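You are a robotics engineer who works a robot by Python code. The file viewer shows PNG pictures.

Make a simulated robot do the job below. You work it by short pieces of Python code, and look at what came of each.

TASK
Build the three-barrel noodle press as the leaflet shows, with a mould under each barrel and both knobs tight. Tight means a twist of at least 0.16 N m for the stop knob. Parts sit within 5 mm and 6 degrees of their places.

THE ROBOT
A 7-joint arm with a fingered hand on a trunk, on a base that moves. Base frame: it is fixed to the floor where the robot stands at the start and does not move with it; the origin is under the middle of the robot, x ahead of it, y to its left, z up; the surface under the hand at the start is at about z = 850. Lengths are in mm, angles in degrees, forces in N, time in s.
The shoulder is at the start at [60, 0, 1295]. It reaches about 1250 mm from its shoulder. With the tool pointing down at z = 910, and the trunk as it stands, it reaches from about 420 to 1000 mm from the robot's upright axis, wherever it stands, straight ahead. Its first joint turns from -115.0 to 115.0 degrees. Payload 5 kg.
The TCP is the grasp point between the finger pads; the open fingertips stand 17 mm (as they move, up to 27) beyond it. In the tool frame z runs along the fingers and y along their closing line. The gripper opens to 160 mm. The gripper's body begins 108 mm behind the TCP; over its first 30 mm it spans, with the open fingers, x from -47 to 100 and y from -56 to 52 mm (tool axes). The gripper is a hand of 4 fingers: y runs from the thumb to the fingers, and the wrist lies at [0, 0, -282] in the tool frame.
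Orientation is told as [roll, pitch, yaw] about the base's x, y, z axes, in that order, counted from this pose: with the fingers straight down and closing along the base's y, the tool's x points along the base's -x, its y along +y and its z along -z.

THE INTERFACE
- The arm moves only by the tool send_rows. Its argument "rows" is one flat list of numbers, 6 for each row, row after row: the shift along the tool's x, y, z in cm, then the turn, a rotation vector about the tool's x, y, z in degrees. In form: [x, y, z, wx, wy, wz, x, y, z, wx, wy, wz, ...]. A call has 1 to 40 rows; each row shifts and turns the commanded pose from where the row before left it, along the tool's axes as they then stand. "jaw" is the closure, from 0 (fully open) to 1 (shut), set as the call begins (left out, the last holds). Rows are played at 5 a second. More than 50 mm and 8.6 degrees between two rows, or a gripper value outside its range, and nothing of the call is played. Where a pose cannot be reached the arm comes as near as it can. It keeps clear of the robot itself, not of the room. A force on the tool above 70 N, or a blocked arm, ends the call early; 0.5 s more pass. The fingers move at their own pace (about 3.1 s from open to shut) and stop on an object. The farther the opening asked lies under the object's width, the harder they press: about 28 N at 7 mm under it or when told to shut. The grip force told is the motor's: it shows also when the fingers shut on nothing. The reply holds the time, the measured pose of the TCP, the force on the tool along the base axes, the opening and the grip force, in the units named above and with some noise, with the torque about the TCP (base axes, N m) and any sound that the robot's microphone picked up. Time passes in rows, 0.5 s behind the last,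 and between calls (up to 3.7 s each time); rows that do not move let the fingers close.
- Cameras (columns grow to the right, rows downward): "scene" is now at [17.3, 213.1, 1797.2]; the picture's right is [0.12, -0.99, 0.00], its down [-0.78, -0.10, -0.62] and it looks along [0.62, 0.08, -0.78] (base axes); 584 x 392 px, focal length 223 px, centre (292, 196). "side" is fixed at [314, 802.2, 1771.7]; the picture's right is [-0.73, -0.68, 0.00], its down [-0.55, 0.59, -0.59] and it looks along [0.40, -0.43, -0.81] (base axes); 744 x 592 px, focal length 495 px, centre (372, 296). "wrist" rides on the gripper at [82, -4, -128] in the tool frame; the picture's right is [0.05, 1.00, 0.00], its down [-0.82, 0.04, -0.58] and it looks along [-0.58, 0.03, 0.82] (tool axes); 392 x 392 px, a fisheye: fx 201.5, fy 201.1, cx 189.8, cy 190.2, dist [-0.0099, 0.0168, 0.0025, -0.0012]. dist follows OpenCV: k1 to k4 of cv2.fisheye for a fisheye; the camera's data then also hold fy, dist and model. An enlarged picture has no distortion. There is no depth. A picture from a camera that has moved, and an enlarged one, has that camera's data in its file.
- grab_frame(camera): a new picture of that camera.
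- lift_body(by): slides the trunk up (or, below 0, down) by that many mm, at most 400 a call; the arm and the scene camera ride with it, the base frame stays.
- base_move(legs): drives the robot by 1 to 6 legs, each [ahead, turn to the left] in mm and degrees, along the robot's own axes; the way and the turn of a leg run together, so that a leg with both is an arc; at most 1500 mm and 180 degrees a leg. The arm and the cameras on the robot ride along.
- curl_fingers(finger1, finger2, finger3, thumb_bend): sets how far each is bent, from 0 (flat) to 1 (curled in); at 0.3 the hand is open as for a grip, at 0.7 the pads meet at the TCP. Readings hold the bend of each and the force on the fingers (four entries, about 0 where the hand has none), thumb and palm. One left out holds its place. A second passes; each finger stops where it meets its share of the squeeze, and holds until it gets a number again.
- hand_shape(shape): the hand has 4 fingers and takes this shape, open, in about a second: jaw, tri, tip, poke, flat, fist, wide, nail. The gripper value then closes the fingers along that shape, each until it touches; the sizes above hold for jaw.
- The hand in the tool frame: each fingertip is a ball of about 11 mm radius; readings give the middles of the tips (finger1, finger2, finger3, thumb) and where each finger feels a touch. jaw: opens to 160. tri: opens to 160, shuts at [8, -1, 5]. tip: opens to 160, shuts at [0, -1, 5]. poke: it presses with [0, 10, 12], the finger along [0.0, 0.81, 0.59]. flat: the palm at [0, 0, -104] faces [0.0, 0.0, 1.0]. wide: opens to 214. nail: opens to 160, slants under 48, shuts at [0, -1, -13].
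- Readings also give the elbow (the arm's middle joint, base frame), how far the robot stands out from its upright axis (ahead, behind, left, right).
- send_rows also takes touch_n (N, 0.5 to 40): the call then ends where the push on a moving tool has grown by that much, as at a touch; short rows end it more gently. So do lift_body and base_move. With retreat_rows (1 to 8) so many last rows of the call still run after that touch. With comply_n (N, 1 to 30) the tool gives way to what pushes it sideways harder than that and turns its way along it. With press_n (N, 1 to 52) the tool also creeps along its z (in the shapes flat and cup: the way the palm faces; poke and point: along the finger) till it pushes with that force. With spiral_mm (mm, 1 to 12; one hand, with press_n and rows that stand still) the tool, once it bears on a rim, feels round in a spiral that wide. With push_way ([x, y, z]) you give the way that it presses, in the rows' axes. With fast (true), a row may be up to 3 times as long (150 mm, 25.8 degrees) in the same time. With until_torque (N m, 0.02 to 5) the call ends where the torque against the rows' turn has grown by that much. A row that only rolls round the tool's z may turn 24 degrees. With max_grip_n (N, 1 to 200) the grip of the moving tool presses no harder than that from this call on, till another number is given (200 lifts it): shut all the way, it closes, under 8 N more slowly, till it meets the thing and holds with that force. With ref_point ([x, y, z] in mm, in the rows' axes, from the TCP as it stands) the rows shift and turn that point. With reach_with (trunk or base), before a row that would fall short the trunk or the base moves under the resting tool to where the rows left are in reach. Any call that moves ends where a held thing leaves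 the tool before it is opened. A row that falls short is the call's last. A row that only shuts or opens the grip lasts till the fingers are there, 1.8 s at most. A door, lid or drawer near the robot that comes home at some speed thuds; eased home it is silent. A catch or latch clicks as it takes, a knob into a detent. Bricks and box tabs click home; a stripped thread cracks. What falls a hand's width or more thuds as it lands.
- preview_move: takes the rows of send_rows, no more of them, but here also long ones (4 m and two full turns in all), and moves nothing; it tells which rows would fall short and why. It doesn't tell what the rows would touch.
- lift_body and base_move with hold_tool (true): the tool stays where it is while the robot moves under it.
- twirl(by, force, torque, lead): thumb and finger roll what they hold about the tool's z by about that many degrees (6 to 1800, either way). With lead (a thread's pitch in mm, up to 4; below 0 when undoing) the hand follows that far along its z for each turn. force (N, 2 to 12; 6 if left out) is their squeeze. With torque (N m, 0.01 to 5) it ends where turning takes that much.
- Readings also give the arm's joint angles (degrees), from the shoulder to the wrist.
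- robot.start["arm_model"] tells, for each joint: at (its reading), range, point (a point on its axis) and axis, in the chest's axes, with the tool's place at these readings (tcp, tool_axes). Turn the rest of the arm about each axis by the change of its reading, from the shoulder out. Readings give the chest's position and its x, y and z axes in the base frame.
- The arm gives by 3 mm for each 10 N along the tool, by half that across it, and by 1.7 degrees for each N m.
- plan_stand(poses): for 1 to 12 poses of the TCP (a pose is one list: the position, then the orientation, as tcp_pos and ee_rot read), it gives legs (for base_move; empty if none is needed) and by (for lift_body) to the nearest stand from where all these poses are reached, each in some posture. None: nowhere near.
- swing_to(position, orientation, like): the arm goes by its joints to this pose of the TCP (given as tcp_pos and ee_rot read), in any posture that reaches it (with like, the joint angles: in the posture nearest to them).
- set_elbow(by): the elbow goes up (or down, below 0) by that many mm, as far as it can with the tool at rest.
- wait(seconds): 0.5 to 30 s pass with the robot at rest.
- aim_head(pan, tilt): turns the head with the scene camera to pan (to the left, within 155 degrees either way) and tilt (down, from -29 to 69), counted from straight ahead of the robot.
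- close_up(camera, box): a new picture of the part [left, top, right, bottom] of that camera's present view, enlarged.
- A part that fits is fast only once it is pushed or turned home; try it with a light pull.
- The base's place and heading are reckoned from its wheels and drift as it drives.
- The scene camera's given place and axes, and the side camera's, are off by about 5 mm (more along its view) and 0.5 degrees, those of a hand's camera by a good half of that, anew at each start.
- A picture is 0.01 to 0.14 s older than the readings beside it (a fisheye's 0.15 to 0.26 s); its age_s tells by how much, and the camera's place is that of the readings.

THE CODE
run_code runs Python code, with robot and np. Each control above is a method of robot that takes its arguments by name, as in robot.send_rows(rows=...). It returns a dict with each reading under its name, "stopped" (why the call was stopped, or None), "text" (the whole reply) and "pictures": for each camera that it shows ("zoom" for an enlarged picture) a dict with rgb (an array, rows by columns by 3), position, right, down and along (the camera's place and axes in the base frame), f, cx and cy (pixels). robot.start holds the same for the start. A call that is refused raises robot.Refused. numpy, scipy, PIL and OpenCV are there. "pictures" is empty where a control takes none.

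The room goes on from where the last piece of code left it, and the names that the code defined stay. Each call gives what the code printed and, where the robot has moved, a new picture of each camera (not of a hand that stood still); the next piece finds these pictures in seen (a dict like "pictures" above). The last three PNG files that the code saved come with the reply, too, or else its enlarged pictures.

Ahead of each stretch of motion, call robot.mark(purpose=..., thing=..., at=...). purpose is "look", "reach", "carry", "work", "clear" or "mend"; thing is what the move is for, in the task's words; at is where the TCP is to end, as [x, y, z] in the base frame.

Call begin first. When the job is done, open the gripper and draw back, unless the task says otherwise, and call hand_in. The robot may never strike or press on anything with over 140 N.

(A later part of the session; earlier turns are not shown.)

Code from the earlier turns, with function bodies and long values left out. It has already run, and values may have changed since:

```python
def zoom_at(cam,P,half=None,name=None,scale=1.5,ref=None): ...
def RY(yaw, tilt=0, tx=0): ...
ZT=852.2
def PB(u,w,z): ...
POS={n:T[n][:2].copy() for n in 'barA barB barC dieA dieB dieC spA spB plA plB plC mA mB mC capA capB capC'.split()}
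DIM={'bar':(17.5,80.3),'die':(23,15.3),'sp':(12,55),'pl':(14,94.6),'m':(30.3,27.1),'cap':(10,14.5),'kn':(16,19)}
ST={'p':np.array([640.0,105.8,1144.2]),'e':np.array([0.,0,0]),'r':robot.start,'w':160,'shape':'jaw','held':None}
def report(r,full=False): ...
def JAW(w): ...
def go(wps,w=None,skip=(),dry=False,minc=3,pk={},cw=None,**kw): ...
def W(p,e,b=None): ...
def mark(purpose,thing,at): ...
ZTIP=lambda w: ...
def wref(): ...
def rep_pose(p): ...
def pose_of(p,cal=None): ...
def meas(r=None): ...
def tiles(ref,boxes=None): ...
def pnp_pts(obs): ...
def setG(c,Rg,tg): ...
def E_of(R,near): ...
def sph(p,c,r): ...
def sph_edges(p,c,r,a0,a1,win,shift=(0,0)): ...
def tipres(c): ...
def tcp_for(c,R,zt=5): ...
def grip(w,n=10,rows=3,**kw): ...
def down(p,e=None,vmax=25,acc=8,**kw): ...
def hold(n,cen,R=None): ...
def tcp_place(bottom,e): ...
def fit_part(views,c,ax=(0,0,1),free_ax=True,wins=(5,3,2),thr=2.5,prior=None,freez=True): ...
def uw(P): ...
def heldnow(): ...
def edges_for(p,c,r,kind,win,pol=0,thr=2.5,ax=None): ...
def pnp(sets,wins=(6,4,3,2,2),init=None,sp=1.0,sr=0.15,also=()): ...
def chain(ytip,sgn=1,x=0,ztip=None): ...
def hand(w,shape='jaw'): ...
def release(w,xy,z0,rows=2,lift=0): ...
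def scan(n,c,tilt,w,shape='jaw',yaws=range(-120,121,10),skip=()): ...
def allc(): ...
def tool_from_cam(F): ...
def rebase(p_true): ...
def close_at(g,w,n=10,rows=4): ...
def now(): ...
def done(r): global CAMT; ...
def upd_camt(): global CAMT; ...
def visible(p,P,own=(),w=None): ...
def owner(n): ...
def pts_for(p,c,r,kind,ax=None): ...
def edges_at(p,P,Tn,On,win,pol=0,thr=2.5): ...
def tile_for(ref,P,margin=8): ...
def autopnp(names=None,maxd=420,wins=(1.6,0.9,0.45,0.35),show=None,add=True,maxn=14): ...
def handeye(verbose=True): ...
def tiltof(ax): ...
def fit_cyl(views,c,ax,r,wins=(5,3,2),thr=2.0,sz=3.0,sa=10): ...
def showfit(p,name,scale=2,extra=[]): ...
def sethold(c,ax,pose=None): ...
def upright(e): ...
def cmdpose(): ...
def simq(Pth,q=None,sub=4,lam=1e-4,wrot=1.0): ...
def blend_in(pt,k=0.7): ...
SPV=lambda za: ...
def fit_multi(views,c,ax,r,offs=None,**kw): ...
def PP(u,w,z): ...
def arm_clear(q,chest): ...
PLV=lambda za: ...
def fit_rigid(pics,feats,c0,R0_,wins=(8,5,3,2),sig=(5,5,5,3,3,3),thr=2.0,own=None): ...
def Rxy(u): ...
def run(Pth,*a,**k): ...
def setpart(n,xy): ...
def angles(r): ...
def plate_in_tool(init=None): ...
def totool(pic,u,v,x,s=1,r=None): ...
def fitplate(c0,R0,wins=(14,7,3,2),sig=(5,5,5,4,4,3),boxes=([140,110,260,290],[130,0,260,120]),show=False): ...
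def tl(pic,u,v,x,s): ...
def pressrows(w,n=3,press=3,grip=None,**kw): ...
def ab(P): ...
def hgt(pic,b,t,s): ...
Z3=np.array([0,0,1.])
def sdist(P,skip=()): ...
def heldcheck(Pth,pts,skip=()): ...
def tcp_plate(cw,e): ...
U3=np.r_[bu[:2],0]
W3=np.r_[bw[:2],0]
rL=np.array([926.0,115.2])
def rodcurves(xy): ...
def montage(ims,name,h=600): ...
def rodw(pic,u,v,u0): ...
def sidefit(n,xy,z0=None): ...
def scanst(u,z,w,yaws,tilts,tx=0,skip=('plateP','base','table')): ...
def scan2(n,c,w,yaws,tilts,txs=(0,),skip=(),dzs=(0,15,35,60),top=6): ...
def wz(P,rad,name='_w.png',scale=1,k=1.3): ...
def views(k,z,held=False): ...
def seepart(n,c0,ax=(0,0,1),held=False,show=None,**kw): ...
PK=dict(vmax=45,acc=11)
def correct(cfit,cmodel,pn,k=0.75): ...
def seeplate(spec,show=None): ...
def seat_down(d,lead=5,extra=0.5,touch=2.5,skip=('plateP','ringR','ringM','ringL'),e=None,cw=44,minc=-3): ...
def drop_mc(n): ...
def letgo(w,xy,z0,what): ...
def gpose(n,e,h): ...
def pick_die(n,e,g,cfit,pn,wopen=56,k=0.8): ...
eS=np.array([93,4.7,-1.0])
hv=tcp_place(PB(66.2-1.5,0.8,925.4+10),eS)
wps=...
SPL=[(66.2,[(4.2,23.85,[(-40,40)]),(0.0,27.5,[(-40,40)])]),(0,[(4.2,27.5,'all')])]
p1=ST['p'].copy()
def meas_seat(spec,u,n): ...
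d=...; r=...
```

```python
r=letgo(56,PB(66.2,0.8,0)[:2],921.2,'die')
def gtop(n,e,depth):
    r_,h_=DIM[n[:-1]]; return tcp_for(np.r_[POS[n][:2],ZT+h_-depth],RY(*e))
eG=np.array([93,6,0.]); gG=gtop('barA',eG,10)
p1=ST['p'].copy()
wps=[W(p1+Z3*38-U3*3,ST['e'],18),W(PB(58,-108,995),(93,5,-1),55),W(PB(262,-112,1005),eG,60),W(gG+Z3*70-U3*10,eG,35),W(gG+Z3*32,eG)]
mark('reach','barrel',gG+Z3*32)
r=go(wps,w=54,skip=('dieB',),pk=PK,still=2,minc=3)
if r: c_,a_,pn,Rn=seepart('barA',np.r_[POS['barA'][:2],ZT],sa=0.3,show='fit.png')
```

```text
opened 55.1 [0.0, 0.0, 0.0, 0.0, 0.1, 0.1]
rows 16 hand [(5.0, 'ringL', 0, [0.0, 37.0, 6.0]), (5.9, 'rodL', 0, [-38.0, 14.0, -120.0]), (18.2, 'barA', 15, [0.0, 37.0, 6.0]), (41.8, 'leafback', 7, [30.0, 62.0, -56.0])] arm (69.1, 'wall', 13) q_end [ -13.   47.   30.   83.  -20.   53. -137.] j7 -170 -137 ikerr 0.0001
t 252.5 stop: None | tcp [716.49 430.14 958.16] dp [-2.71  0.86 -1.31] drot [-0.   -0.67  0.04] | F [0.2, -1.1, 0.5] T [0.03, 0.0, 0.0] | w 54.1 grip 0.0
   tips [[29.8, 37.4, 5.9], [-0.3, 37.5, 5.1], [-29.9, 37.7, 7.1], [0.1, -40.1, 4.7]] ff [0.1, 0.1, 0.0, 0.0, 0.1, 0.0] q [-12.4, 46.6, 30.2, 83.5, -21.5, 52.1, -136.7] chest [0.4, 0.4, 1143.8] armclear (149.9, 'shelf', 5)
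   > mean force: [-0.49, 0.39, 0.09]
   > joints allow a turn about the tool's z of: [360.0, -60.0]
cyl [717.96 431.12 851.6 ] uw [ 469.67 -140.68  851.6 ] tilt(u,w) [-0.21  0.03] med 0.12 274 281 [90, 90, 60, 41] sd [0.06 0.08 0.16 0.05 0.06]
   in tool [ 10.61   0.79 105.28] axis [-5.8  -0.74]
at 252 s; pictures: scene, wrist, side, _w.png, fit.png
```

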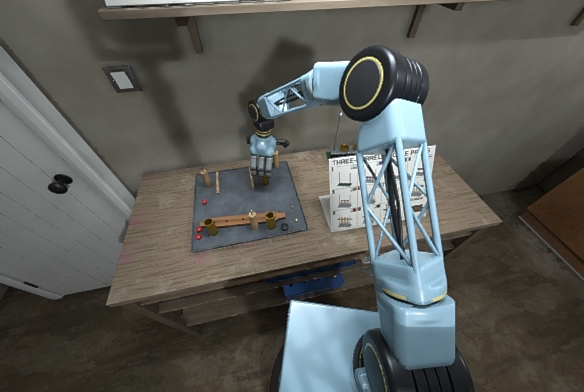

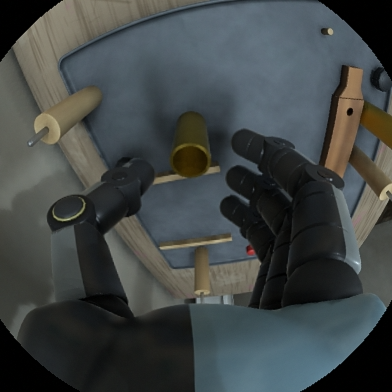

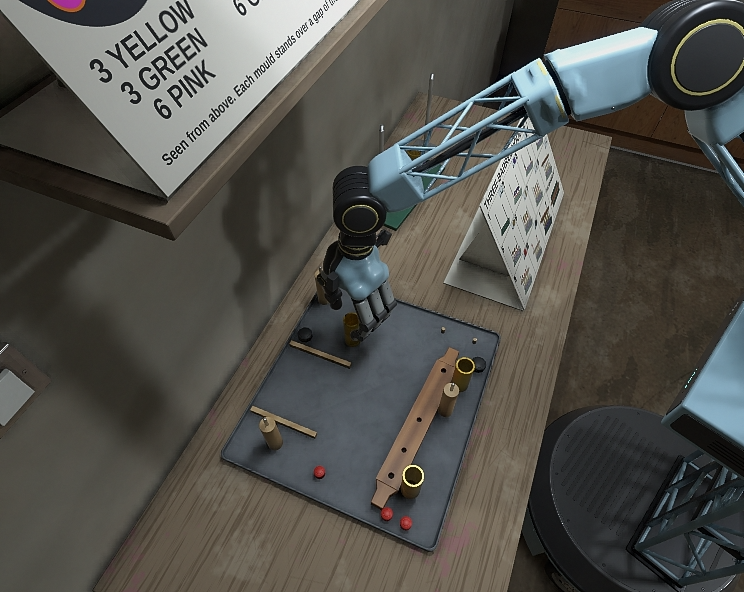

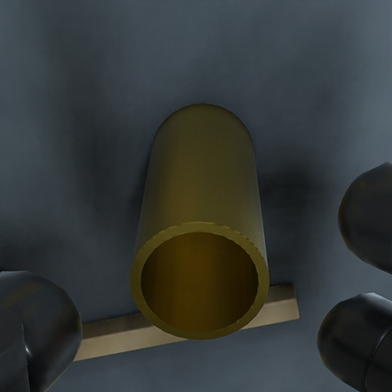

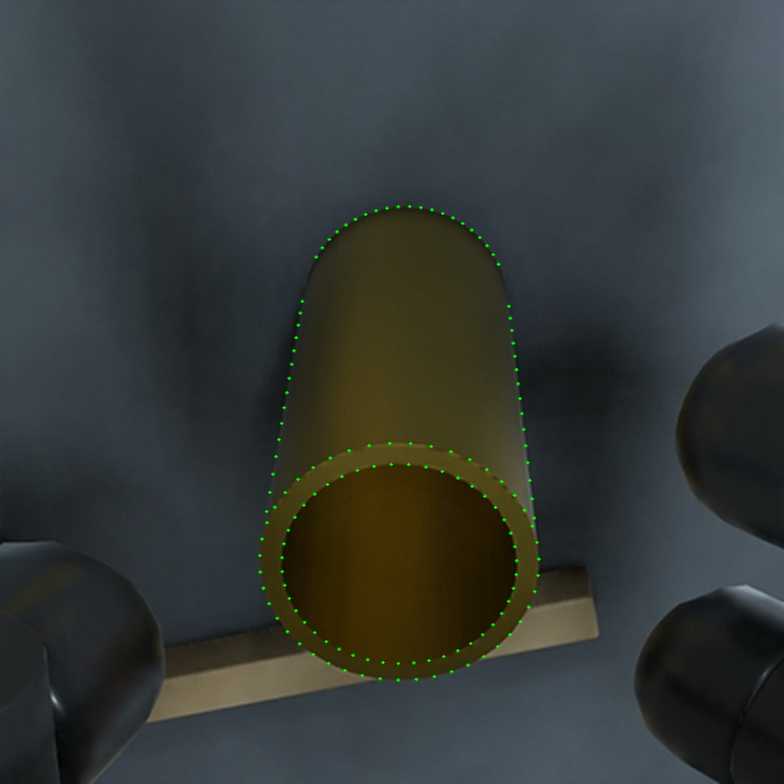

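```python
def pick_tall(n,e,g,cfit,pn,what,wopen=46,wclose=25,force=8,k=0.7,lift=25):
    c0=np.r_[POS[n][:2],ZT]; correct(cfit,c0,pn,k)
    mark('reach',what,g)
    r=go([W(g,e)],w=wopen,skip=(n,n+'pin'),minc=2,pk=dict(vmax=16,acc=6),still=1)
    if r is None: return
    c_,a_,pn,Rn=seepart(n,c0,sa=0.3,held=True)
    pt=correct(c_,c0,pn,1.0); d=g-pt
    if np.abs(d).max()>4: print('off',d); return
    r=run([np.r_[ST['p']+d*0.8,e]]*4,w=wclose,max_grip_n=force)
    if r['grasp_force']<3: return
    hold(n,c0)
    pn,Rn=now(); c_,a_,pn,Rn=seepart(n,c0,held=True,show='fit.png'); sethold(c_,a_,(pn,Rn))
    return r
r=pick_tall('barA',eG,gG,c_,pn,'barrel')
```

```text
true-cmd [ 0.04  0.05 -1.46]
rows 5 hand [(43.6, 'plA', 4, [0.0, -61.0, -47.0]), (48.3, 'plApin', 2, [0.0, -65.0, -57.0])] arm (147.7, 'wall', 11) q_end [ -13.   49.   30.   83.  -22.   50. -137.] j7 -137 -137 ikerr 0.0
t 253.9 stop: None | tcp [717.12 429.16 927.06] dp [-2.08 -0.11 -0.41] drot [-0.   -0.67  0.04] | F [-0.1, 0.5, -0.3] T [-0.04, 0.0, 0.0] | w 45.5 grip 0.0
   tips [[29.8, 32.1, 6.6], [-0.4, 34.4, 6.2], [-30.0, 33.6, 6.0], [0.2, -35.8, 3.4]] ff [0.0, 0.0, 0.1, 0.1, 0.1, 0.0] q [-12.7, 48.5, 29.5, 84.1, -22.5, 49.7, -136.2] chest [0.4, 0.4, 1143.8] armclear (151.3, 'wall', 11)
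   > joints allow a turn about the tool's z of: [360.0, -60.0]
cyl [718.51 430.1  850.53] uw [ 468.56 -140.36  850.53] tilt(u,w) [-0.19  0.11] med 0.11 268 273 [82, 90, 60, 41] sd [0.05 0.09 0.13 0.05 0.06]
   in tool [ 6.81  0.97 75.52] axis [-5.86 -0.77]
true-cmd [ 0.66 -0.63  0.55]
t 255.5 stop: None | tcp [717.62 431.46 926.06] dp [-1.71  2.31 -1.52] drot [-0.   -0.67  0.04] | F [-0.4, 0.4, 0.6] T [-0.05, 0.03, -0.02] | w 28.6 grip 7.7
   tips [[30.2, 20.5, 4.9], [-0.3, 27.3, 7.7], [-29.5, 21.2, 5.0], [0.8, -25.2, 4.4]] ff [0.0, 4.4, 0.0, 0.0, 5.0, 0.1] q [-12.8, 48.6, 29.5, 84.2, -22.5, 49.6, -136.2] chest [0.4, 0.4, 1143.8] armclear (151.9, 'wall', 11)
   > mean force: [0.52, 0.11, 0.4]
   > touch: [-, [-0.6, 17.8, 6.0], -, [-0.3, -14.9, 4.2]]
   > joints allow a turn about the tool's z of: [360.0, -60.0]
cyl [717.19 429.81 855.59] uw [ 468.54 -141.7   855.59] tilt(u,w) [-1.87 -1.25] med 0.7 141 235 [57, 83, 54, 41] sd [0.08 0.11 0.23 0.08 0.1 ]
   in tool [ 8.11  0.4  70.42] axis [-3.95  0.3 ]
at 256 s; pictures: scene, wrist, side, _w.png, fit.png
```

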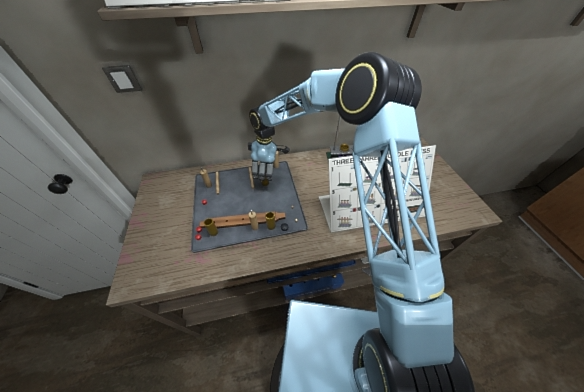

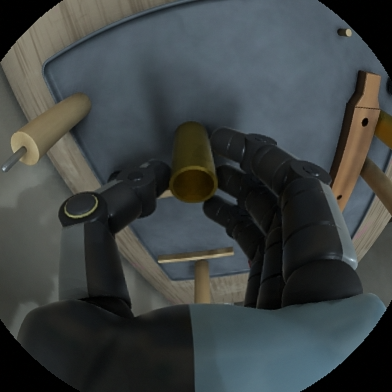

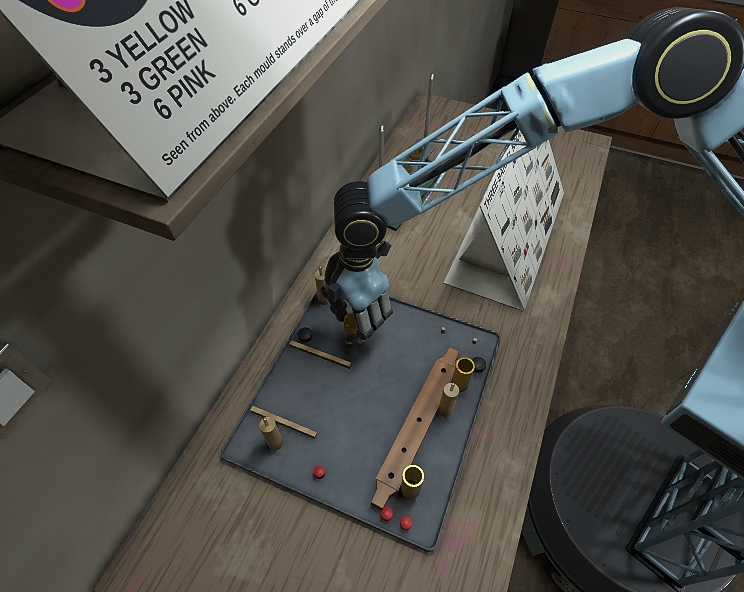

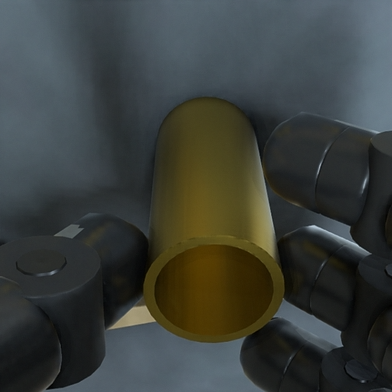

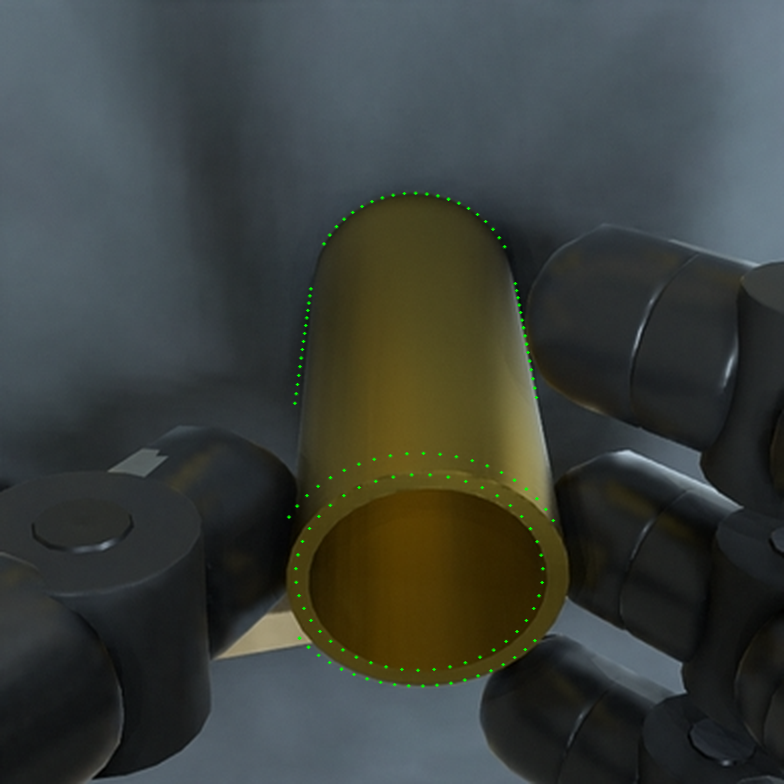

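```python
GRID=[np.array([i,j,0])*2.0 for i in (0,-1,1) for j in (0,-1,1)]+[np.array([0,0,2.2]),np.array([0,0,-2.2])]
def seeheld(n,show=None,init=None):
    pn,Rn=now(); hb,hax=init if init is not None else (ST['hb'],ST['hax'])
    c_,a_,pn,Rn=seepart(n,pn+Rn@hb,Rn@hax,held=True,show=show,offs=GRID); sethold(c_,a_,(pn,Rn)); return c_,a_
c_,a_=seeheld('barA','fit.png',init=(np.array([7,1,75.]),np.array([-0.1,0,-0.995])))
print(upright(ST['e']))
```

```text
cyl [717.11 430.9  852.15] uw [ 469.62 -141.56  852.15] tilt(u,w) [ 0.28 -1.84] med 0.12 264 273 [82, 90, 60, 41] sd [0.06 0.09 0.13 0.05 0.06]
   in tool [ 7.38  0.46 73.96] axis [-5.98  1.2 ]
[92.87  5.99 -1.21]
at 256 s; pictures: _w.png, fit.png
```

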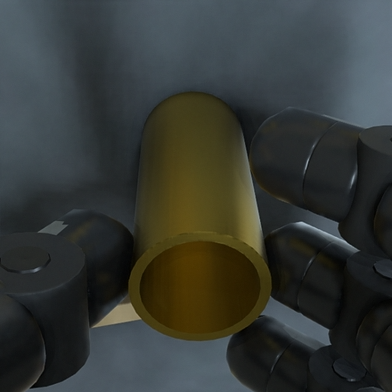

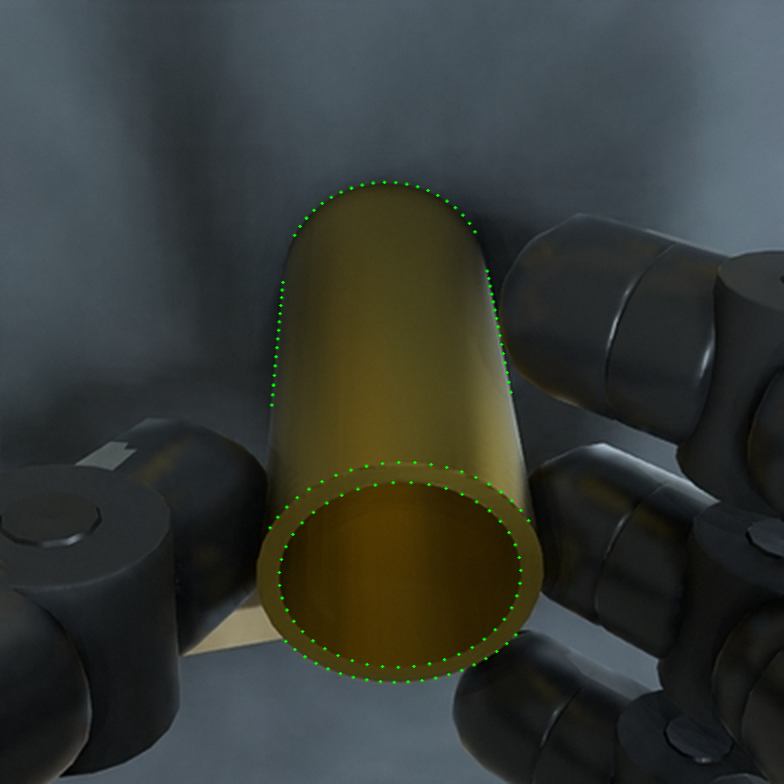

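```python
eS=np.array([92,6,-2.5]); hv=tcp_place(PB(66.2-1,0.5,936.5+12),eS)
p1=ST['p'].copy()
wps=[W(p1+Z3*70-U3*5,ST['e'],40),W(PB(262,-108,1040),eS,60),W(PB(58,-100,1045),eS,55),W(hv+Z3*12-W3*12-U3*2,eS,14),W(hv,eS)]
mark('carry','barrel',hv)
r=go(wps,cw=32,pk=PK,still=3,skip=('table',),minc=4)
def seedie_at(u,arcs=None,show=None):
    z=wz(PB(u,0,932),25)
    V=[(z,'c',15.3,23.04,arcs or 'all'),(z,'c',15.3,19.6,arcs or 'all'),(z,'c',4.2,27.5,[(-50,50)])]
    c_,a_=fit_multi(V,PB(u,0,921.2),(0,0,1),23,sa=0.2,sz=2,offs=GRID)
    if show: showfit(z,show)
    return c_
if r:
    c_,a_=seeheld('barA')
    cd=seedie_at(66.2,[(-110,110)],'fit.png'); cm=seedie_at(0)
    d=cd+Z3*2.5-c_; print('seat-part',np.round([d@U3,d@W3,d[2]],2),'via neighbour',np.round([(cm-c_)@U3+66.2,(cm-c_)@W3,(cm-c_)[2]+2.5],2))
```

```text
rows 17 hand [(10.3, 'rodL', 16, [-30.0, 26.0, 6.0]), (22.1, 'dieB', 15, [9.0, -9.0, 63.0]), (43.0, 'stick1', 0, [1.0, -2.0, 64.0]), (59.1, 'plApin', 2, [0.0, -53.0, -37.0])] arm (61.2, 'wall', 13) q_end [  10.   59.   30.   49.  -20.   78. -170.] j7 -170 -137 ikerr 0.0
t 260.0 stop: None | tcp [ 937.03   65.3  1024.52] dp [-3.83  2.51  1.79] drot [-0.11 -0.87  0.32] | F [0.2, -0.6, -1.7] T [-0.01, -0.02, -0.01] | w 26.4 grip 4.4
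   tips [[30.2, 20.5, 4.9], [-0.3, 27.3, 7.7], [-29.6, 21.2, 5.4], [0.8, -25.2, 4.4]] ff [0.1, 3.5, 0.0, 0.0, 3.6, 0.0] q [9.7, 57.9, 29.9, 50.6, -19.5, 77.1, -170.4] chest [0.0, -0.6, 1141.6] armclear (65.7, 'wall', 13)
   > mean force: [0.36, 0.03, -1.86]
   > touch: [-, [0.4, 18.1, 7.2], -, [-0.6, -15.2, 4.8]]
   > joints allow a turn about the tool's z of: [360.0, -10.0]
cyl [935.95  67.26 948.88] uw [ 69.56   0.14 948.88] tilt(u,w) [-1.26  0.51] med 0.13 244 264 [80, 90, 53, 41] sd [0.07 0.1  0.13 0.06 0.06]
   in tool [ 5.85  0.82 75.54] axis [-4.78  0.9 ]
cyl [936.28  65.69 919.29] uw [ 67.96   0.15 919.29] tilt(u,w) [-0.09 -0.05] med 0.89 90 155 [69, 52, 34] sd [0.07 0.15 0.43 0.19 0.18]
cyl [947.79   2.54 921.32] uw [  3.79  -1.19 921.32] tilt(u,w) [ 0.18 -0.03] med 0.15 191 214 [90, 90, 34] sd [0.05 0.04 0.14 0.19 0.16]
seat-part [ -1.6    0.01 -27.09] via neighbour [  0.42  -1.33 -25.07]
at 260 s; pictures: scene, wrist, side, fit.png, _w.png
```

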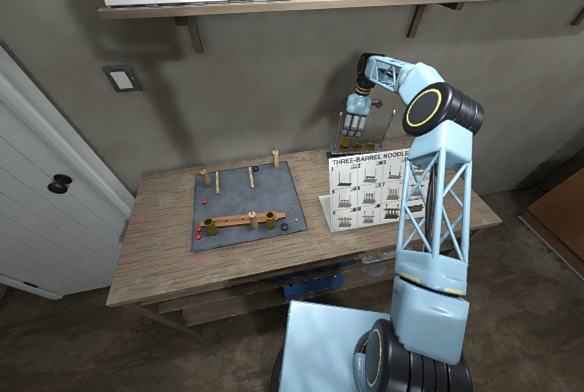

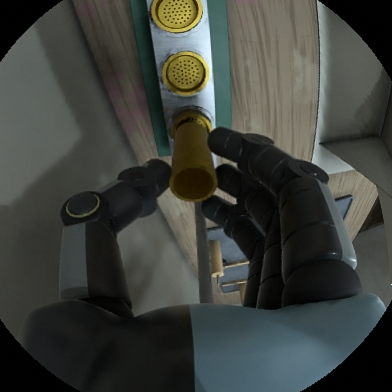

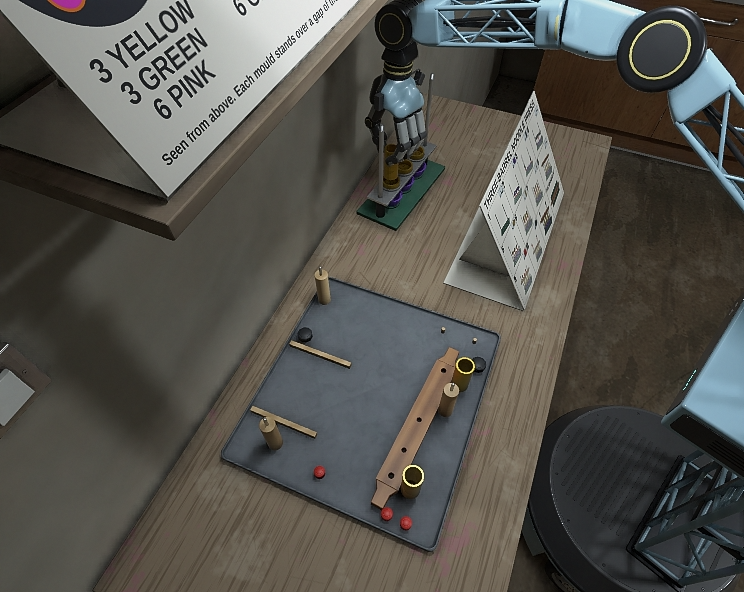

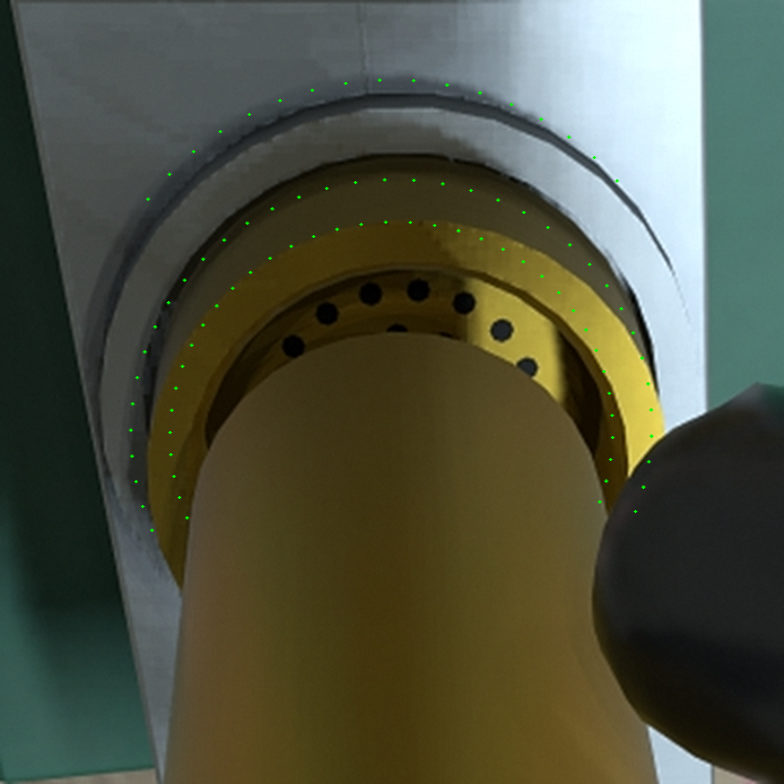

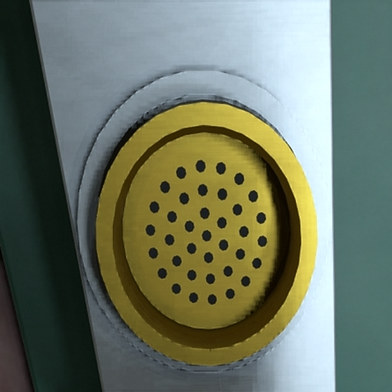

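```python
def seedie_at(c0,arcs=None,show=None):
    z=wz(c0+Z3*11,25)
    V=[(z,'c',15.3,23.04,arcs or 'all'),(z,'c',15.3,19.6,arcs or 'all')]
    c_,a_=fit_multi(V,c0,(0,0,1),23,sa=0.2,sz=0.5 if arcs else 2,offs=[g*0.6 for g in GRID[:9]] if arcs else GRID+[g*2 for g in GRID[1:9]])
    if show: showfit(z,show)
    return c_
cd=seedie_at(cm+U3*66.2,[(-85,85)],'fit.png')
d=cd+Z3*2.5-c_; print('seat-part',np.round([d@U3,d@W3,d[2]],2))
def put_tall(d,n,lead=8,extra=1.5,touch=2.5,skip=(),cw=32,up=True,vmax=5):
    e=ST['e'].copy()
    if up: e=upright(ST['e']); e[0]=ST['e'][0]; print('e',e)
    dd=d-(RY(*e)-RY(*ST['e']))@ST['hb']; p1=ST['p'].copy(); q=p1+np.r_[dd[:2],0]
    return go([W(q-Z3*lead,e,2),W(q+Z3*(dd[2]-extra),e)],cw=cw,pk=dict(vmax=vmax,acc=2.5),skip=('plateP','ringR','ringM','ringL')+tuple(skip),minc=2,touch_n=touch,still=1)
if np.linalg.norm(d[:2])<3:
    r=put_tall(d,'barA',skip=('dieB',))
    c_,a_=seeheld('barA'); cm=seedie_at(cm); cd=seedie_at(cm+U3*66.2,[(-85,85)],'fit.png')
    d=cd+Z3*2.5-c_; print('seat-part',np.round([d@U3,d@W3,d[2]],2))
```

```text
cyl [934.69  68.16 921.11] uw [ 70.7   -0.91 921.11] tilt(u,w) [-0.   -0.02] med 0.19 108 112 [57, 55] sd [0.07 0.13 0.35 0.19 0.2 ]
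seat-part [  1.14  -1.05 -25.27]
e [92.    4.78 -0.9 ]
rows 8 hand [(5.7, 'rodL', 4, [-38.0, 14.0, -120.0])] arm (62.8, 'wall', 13) q_end [  10.   58.   29.   54.  -20.   73. -169.] j7 -170 -169 ikerr 0.0
t 262.4 stop: stopped in row 9: the force on the tool changed by as much as was asked; the commanded pose now lies on the row's line, as far along as the tool got | tcp [934.28  67.84 998.83] dp [-1.  1.  1.] drot [-0.   -0.57  0.07] | F [-0.3, -0.3, -0.7] T [0.04, 0.06, 0.02] | w 25.7 grip 5.6
   tips [[29.9, 20.9, 5.7], [-0.3, 27.3, 7.7], [-30.2, 21.3, 6.2], [0.8, -25.2, 4.4]] ff [0.1, 4.9, 0.0, 0.0, 4.6, 0.1] q [9.9, 57.3, 29.2, 55.1, -20.5, 72.2, -169.0] chest [-0.1, -0.6, 1141.6] armclear (73.1, 'wall', 13)
   > touch: [-, [0.5, 18.3, 6.9], -, [-0.1, -16.7, 3.9]]
   > joints allow a turn about the tool's z of: [360.0, -10.0]
   > stopped in row 9: the force on the tool changed by as much as was asked; the commanded pose now lies on the row's line, as far along as the tool got
cyl [934.63  67.94 923.33] uw [ 70.5   -1.02 923.33] tilt(u,w) [-0.72 -0.37] med 0.24 243 270 [79, 90, 60, 41] sd [0.08 0.11 0.14 0.06 0.07]
   in tool [ 4.53  0.71 75.87] axis [-4.1  0.6]
cyl [948.54   1.06 920.99] uw [  2.18  -0.76 920.99] tilt(u,w) [ 0.03 -0.01] med 0.12 180 180 [90, 90] sd [0.05 0.06 0.13 0.19 0.19]
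cyl [935.44  66.61 921.03] uw [ 69.03  -0.48 921.03] tilt(u,w) [ 0.01 -0.04] med 0.14 99 105 [49, 56] sd [0.07 0.14 0.36 0.19 0.2 ]
seat-part [-1.47  0.53  0.2 ]
at 262 s; pictures: scene, wrist, side, _w.png, fit.png
```

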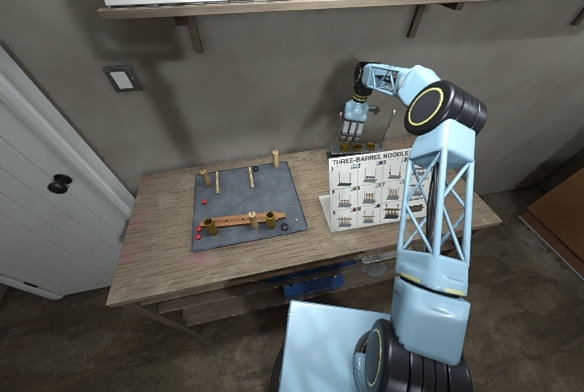

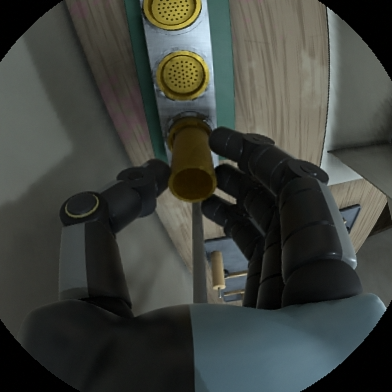

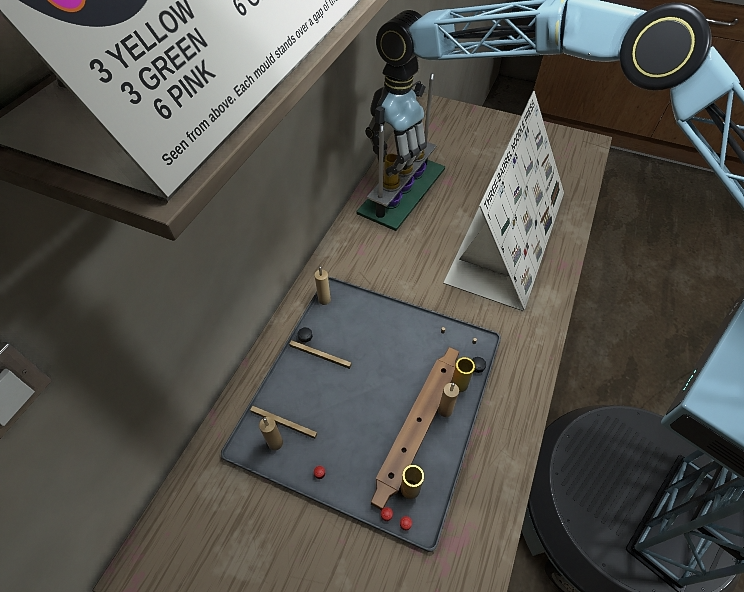

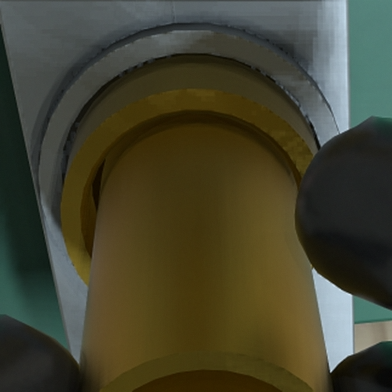

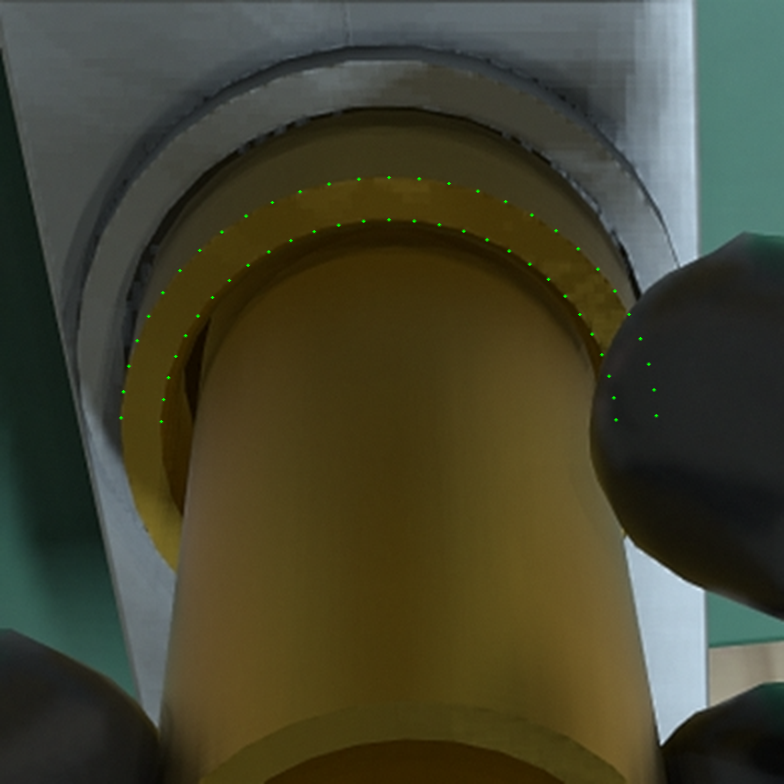

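```python
zs1=zoom_at('side',PB(66.2,0,960),half=26,name='sl.png',scale=1.2)
zc1=zoom_at('scene',PB(85,0,965),half=14,name='cl.png',scale=1.5)
cS,aS=fit_multi([(zs1,'s',16,55,17.52),(zc1,'s',20,50,17.52)],PB(67,0,923.7),(0,0,1),17.5,sz=0.01,sa=0.7,offs=GRID[:9])
showfit(zc1,'cl.png',1.5); showfit(zs1,'sl.png',1.2)
print('mid',uw(cS+aS*35))
cR,aR=fit_multi([(zs1,'s',30,90,5.0),(zc1,'s',30,90,5.0)],np.r_[rL,921.],(0,0,1),5,sz=0.01,sa=0.01,offs=GRID[:9])
```

```text
cyl [936.34  65.08 923.7 ] uw [ 67.35   0.09 923.7 ] tilt(u,w) [-0.4  -0.64] med 0.52 92 99 [49, 50] sd [0.22 0.23 0.01 0.37 0.38]
mid [ 67.1  -0.3 958.7]
cyl [926.34 114.65 921.  ] uw [117.92   0.21 921.  ] tilt(u,w) [-0. -0.] med 0.28 106 115 [59, 56] sd [0.06 0.06 0.01 0.01 0.01]
at 262 s; pictures: cl.png, sl.png
```

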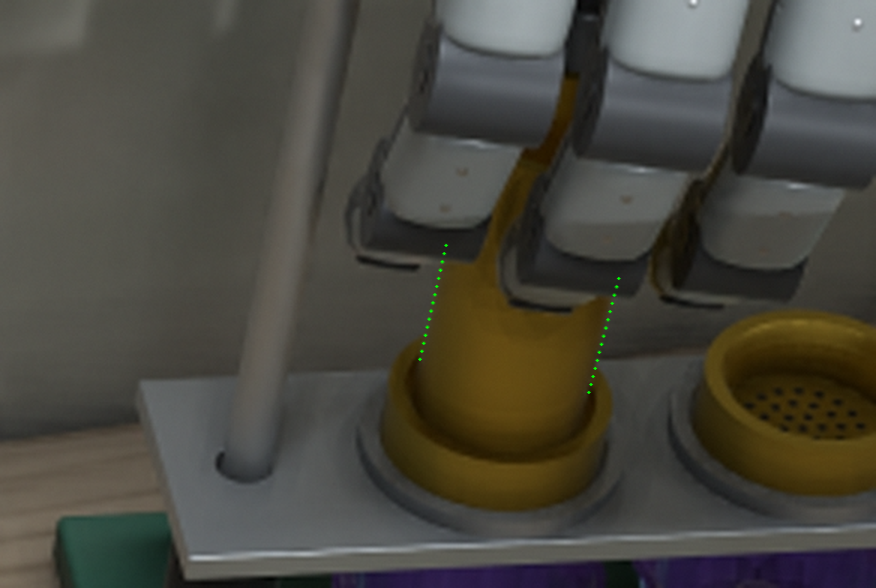

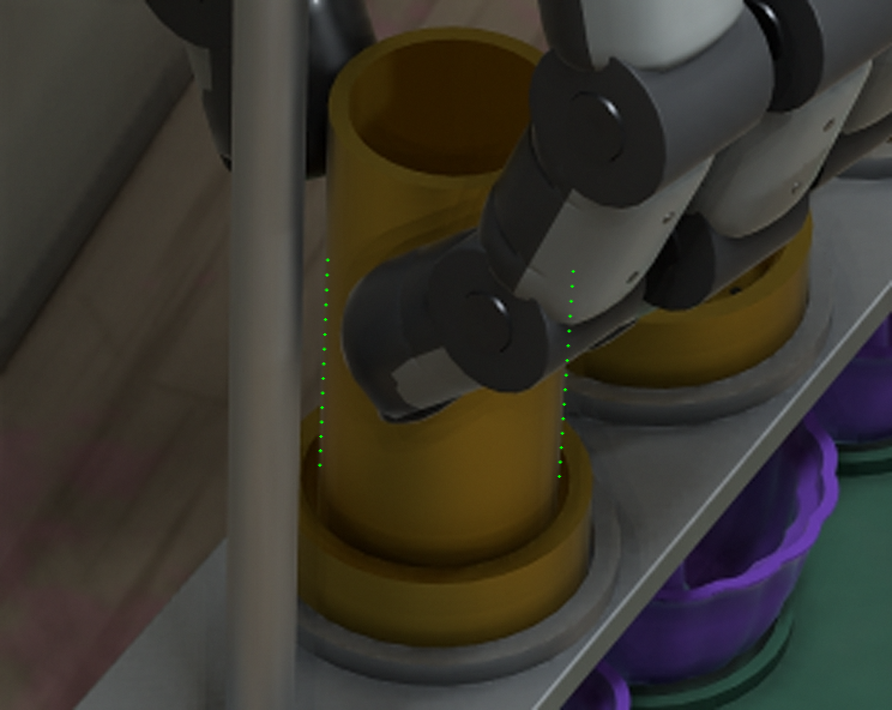

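```python
r=letgo(50,PB(67.3,0,0)[:2],923.7,'barrel')
eG=np.array([100,0,0.]); gG=gtop('barB',eG,10)
p1=ST['p'].copy()
wps=[W(p1+Z3*40-U3*4,ST['e'],18),W(PB(56,-102,1045),(92,4,-1),50),W(PB(270,-112,1045),(94,2,0),70),W(gG+Z3*85-U3*10+W3*10,eG,45),W(gG+Z3*32,eG)]
mark('reach','barrel',gG+Z3*32)
r=go(wps,w=50,skip=('barA',),pk=PK,still=2,minc=3)
if r: c_,a_,pn,Rn=seepart('barB',np.r_[POS['barB'][:2],ZT],sa=0.3,offs=GRID)
```

```text
opened 51.3 [0.0, 0.0, 0.0, 0.0, 0.0, 0.1]
rows 19 hand [(4.6, 'rodL', 0, [-38.0, 14.0, -120.0]), (16.9, 'barB', 18, [0.0, 35.0, 6.0]), (36.4, 'plB', 16, [-36.0, 34.0, 18.0]), (38.7, 'plBpin', 16, [-30.0, 35.0, 6.0])] arm (71.2, 'wall', 13) q_end [ -12.   28.   34.  118.  -23.   40. -129.] j7 -169 -129 ikerr 0.0002
t 268.1 stop: None | tcp [486.67 359.24 957.12] dp [-0.35  1.5  -2.38] drot [ 0.29 -0.64  0.02] | F [-0.3, 1.0, 0.1] T [0.02, -0.02, 0.0] | w 51.3 grip 0.0
   tips [[29.9, 35.1, 6.4], [0.0, 35.5, 6.2], [-30.6, 35.8, 5.8], [-0.3, -37.9, 4.1]] ff [0.0, 0.0, 0.1, 0.0, 0.0, 0.0] q [-12.0, 27.7, 33.8, 119.1, -24.6, 39.4, -128.2] chest [-0.3, -0.4, 1142.0] armclear (217.8, 'leaf', 11)
   > mean force: [-0.48, 0.02, -0.23]
   > joints allow a turn about the tool's z of: [360.0, -80.0]
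cyl [487.01 357.71 851.94] uw [ 443.92 -381.65  851.94] tilt(u,w) [-0.1   0.01] med 0.15 264 276 [90, 85, 60, 41] sd [0.07 0.08 0.17 0.05 0.06]
   in tool [  0.21   1.08 104.81] axis [-0.03 -0.53]
at 268 s; pictures: scene, wrist, side, _w.png
```

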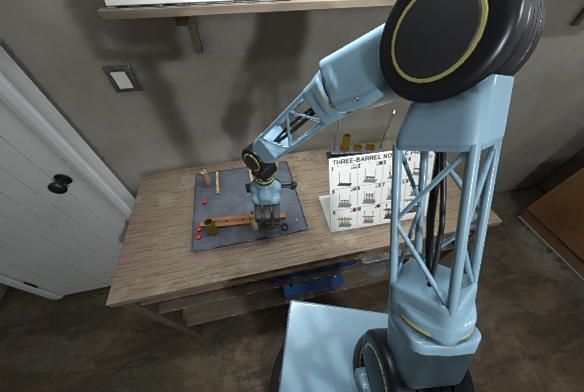

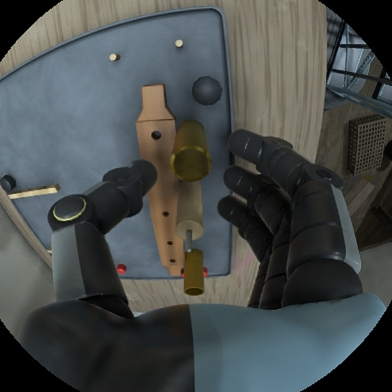

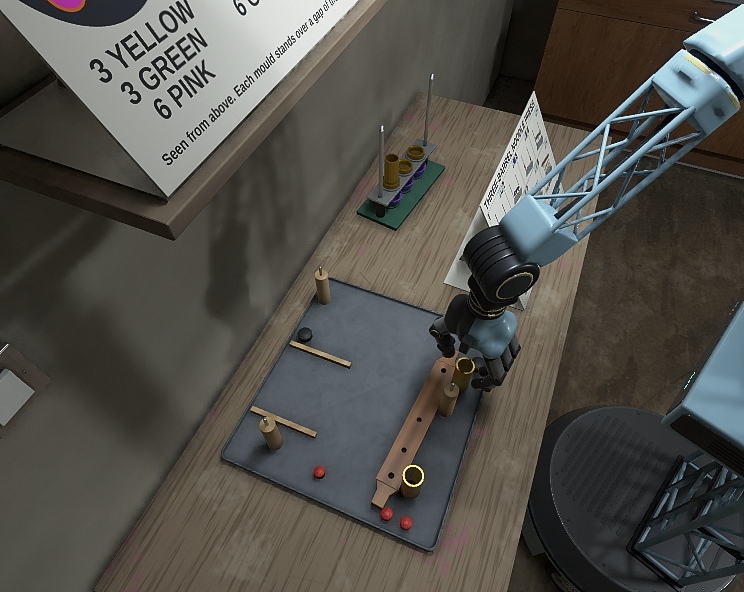

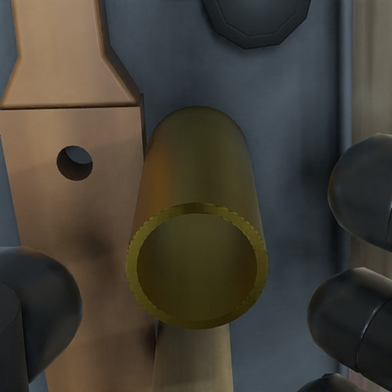

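```python
def pick_tall(n,e,g,cfit,pn,what,wopen=46,wclose=25,force=8,k=0.7):
    c0=np.r_[POS[n][:2],ZT]; correct(cfit,c0,pn,k)
    mark('reach',what,g)
    r=go([W(g,e)],w=wopen,skip=(n,n+'pin'),minc=2,pk=dict(vmax=16,acc=6),still=1)
    if r is None: return
    c_,a_,pn,Rn=seepart(n,c0,sa=0.3,held=True,offs=GRID); init=((c_-pn)@Rn,Rn.T@a_)
    pt=correct(c_,c0,pn,1.0); d=g-pt
    if np.abs(d).max()>4: print('off',d); return
    r=run([np.r_[ST['p']+d*0.8,e]]*4,w=wclose,max_grip_n=force)
    if r['grasp_force']<3: return
    hold(n,c0); seeheld(n,'fit.png',init=(init[0]-Rn.T@d*0.8,init[1]))
    return r
r=pick_tall('barB',eG,gG,c_,pn,'barrel')
if r:
    eS=upright(np.array([86,0,0.])); print(eS); eS=np.array([86,0,np.clip(eS[2],-3,1)]); hv=tcp_place(PB(-1,0.5,936.5+12),eS)
    p1=ST['p'].copy()
    wps=[W(p1+Z3*80-U3*4-W3*3,ST['e'],40),W(PB(275,-112,1045),(90,0,eS[2]),70),W(PB(5,-102,1045),eS,55),W(hv+Z3*12-W3*12,eS,14),W(hv,eS)]
    mark('carry','barrel',hv)
    r=go(wps,cw=32,pk=PK,still=3,skip=('table','beam'),minc=4)
if r:
    c_,a_=seeheld('barB')
    cm=seedie_at(PB(-66.2,0,921.2)); cd=seedie_at(cm+U3*66.2,[(-85,85)],'fit.png')
    d=cd+Z3*2.5-c_; print('seat-part',np.round([d@U3,d@W3,d[2]],2),'via neighbour',np.round([(cm-c_)@U3+66.2,(cm-c_)@W3,(cm-c_)[2]+2.5],2))
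```

```text
true-cmd [ 0.63  0.08 -2.49]
rows 5 hand [(22.7, 'plB', 0, [-30.0, 33.0, 6.0])] arm (205.4, 'leaf', 11) q_end [ -14.   31.   32.  119.  -27.   37. -126.] j7 -128 -126 ikerr 0.0
t 269.5 stop: None | tcp [487.1  358.56 925.92] dp [ 0.08  0.83 -1.58] drot [ 0.17 -0.56  0.03] | F [-0.5, -0.8, -1.3] T [-0.02, -0.03, -0.02] | w 46.7 grip 0.1
   tips [[29.7, 32.6, 5.9], [-0.2, 34.8, 6.3], [-29.8, 33.2, 5.7], [-0.1, -36.4, 3.8]] ff [0.0, 0.1, 0.1, 0.0, 0.0, 0.0] q [-13.5, 30.3, 31.9, 119.7, -27.2, 36.4, -126.2] chest [-0.2, -0.4, 1142.0] armclear (203.9, 'leaf', 11)
   > joints allow a turn about the tool's z of: [360.0, -80.0]
cyl [486.66 357.62 851.48] uw [ 443.91 -382.01  851.48] tilt(u,w) [-0.03  0.08] med 0.16 244 255 [82, 72, 60, 41] sd [0.06 0.08 0.15 0.05 0.06]
   in tool [-0.18  0.6  75.66] axis [-0.02 -0.45]
true-cmd [ 0.64 -0.13  0.37]
t 271.3 stop: None | tcp [487.3  358.76 925.72] dp [ 0.15  1.05 -1.86] drot [ 0.27 -0.54  0.02] | F [0.1, -0.3, -0.6] T [0.01, 0.01, -0.01] | w 29.4 grip 8.5
   tips [[29.8, 20.8, 5.0], [0.0, 27.0, 6.1], [-30.0, 21.7, 5.3], [-0.2, -25.7, 3.4]] ff [0.1, 4.2, 0.1, 0.0, 4.5, 0.0] q [-13.6, 30.4, 31.9, 119.7, -27.2, 36.4, -126.1] chest [-0.2, -0.5, 1142.0] armclear (204.4, 'leaf', 11)
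   > mean force: [0.4, -0.4, 0.2]
   > touch: [-, [-1.6, 19.4, 5.0], -, [0.9, -14.8, 4.4]]
   > joints allow a turn about the tool's z of: [360.0, -80.0]
cyl [486.69 358.01 853.17] uw [ 444.28 -381.9   853.17] tilt(u,w) [ 0.16 -1.2 ] med 0.13 246 257 [82, 74, 60, 41] sd [0.06 0.08 0.14 0.05 0.06]
   in tool [-0.32  0.72 73.79] axis [-0.2   0.81]
[86.    0.2  -0.81]
rows 21 hand [(11.0, 'beamh', 0, [2.0, -7.0, 64.0]), (11.5, 'barA', 20, [-36.0, 25.0, 18.0]), (20.4, 'plB', 1, [-30.0, 26.0, 6.0]), (22.4, 'dieC', 19, [2.0, -7.0, 64.0])] arm (71.1, 'wall', 13) q_end [  10.   59.   27.   48.  -23.   78. -166.] j7 -166 -127 ikerr 0.0
t 276.2 stop: None | tcp [ 950.43   -0.94 1024.63] dp [-1.71  1.32  2.36] drot [ 0.11 -0.48  0.12] | F [-0.7, -0.2, -1.7] T [-0.01, 0.03, 0.02] | w 28.5 grip 7.8
   tips [[30.7, 20.1, 4.7], [0.0, 27.0, 6.1], [-29.9, 20.8, 5.3], [-0.2, -25.7, 3.4]] ff [0.0, 4.4, 0.0, 0.0, 4.2, 0.0] q [10.5, 57.7, 26.0, 49.4, -22.2, 76.9, -166.9] chest [0.0, -0.6, 1141.2] armclear (74.5, 'wall', 13)
   > mean force: [0.22, 0.08, -2.15]
   > touch: [-, [-1.1, 19.5, 6.1], -, [1.2, -14.9, 3.4]]
   > joints allow a turn about the tool's z of: [360.0, -10.0]
cyl [948.79  -0.52 950.37] uw [  0.59  -0.83 950.37] tilt(u,w) [ 0.04 -0.72] med 0.15 251 270 [79, 90, 60, 41] sd [0.06 0.09 0.14 0.05 0.06]
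   in tool [-0.77  0.32 74.45] axis [-0.    1.15]
cyl [961.81 -62.45 920.74] uw [-62.69  -0.45 920.74] tilt(u,w) [0.01 0.01] med 0.13 177 180 [90, 90] sd [0.05 0.05 0.16 0.2  0.2 ]
cyl [947.41   2.11 920.72] uw [  3.44  -1.66 920.72] tilt(u,w) [0.01 0.01] med 0.2 101 108 [51, 57] sd [0.07 0.12 0.37 0.19 0.2 ]
seat-part [  2.85  -0.83 -27.16] via neighbour [  2.91   0.38 -27.13]
at 276 s; pictures: scene, wrist, side, _w.png, fit.png
```

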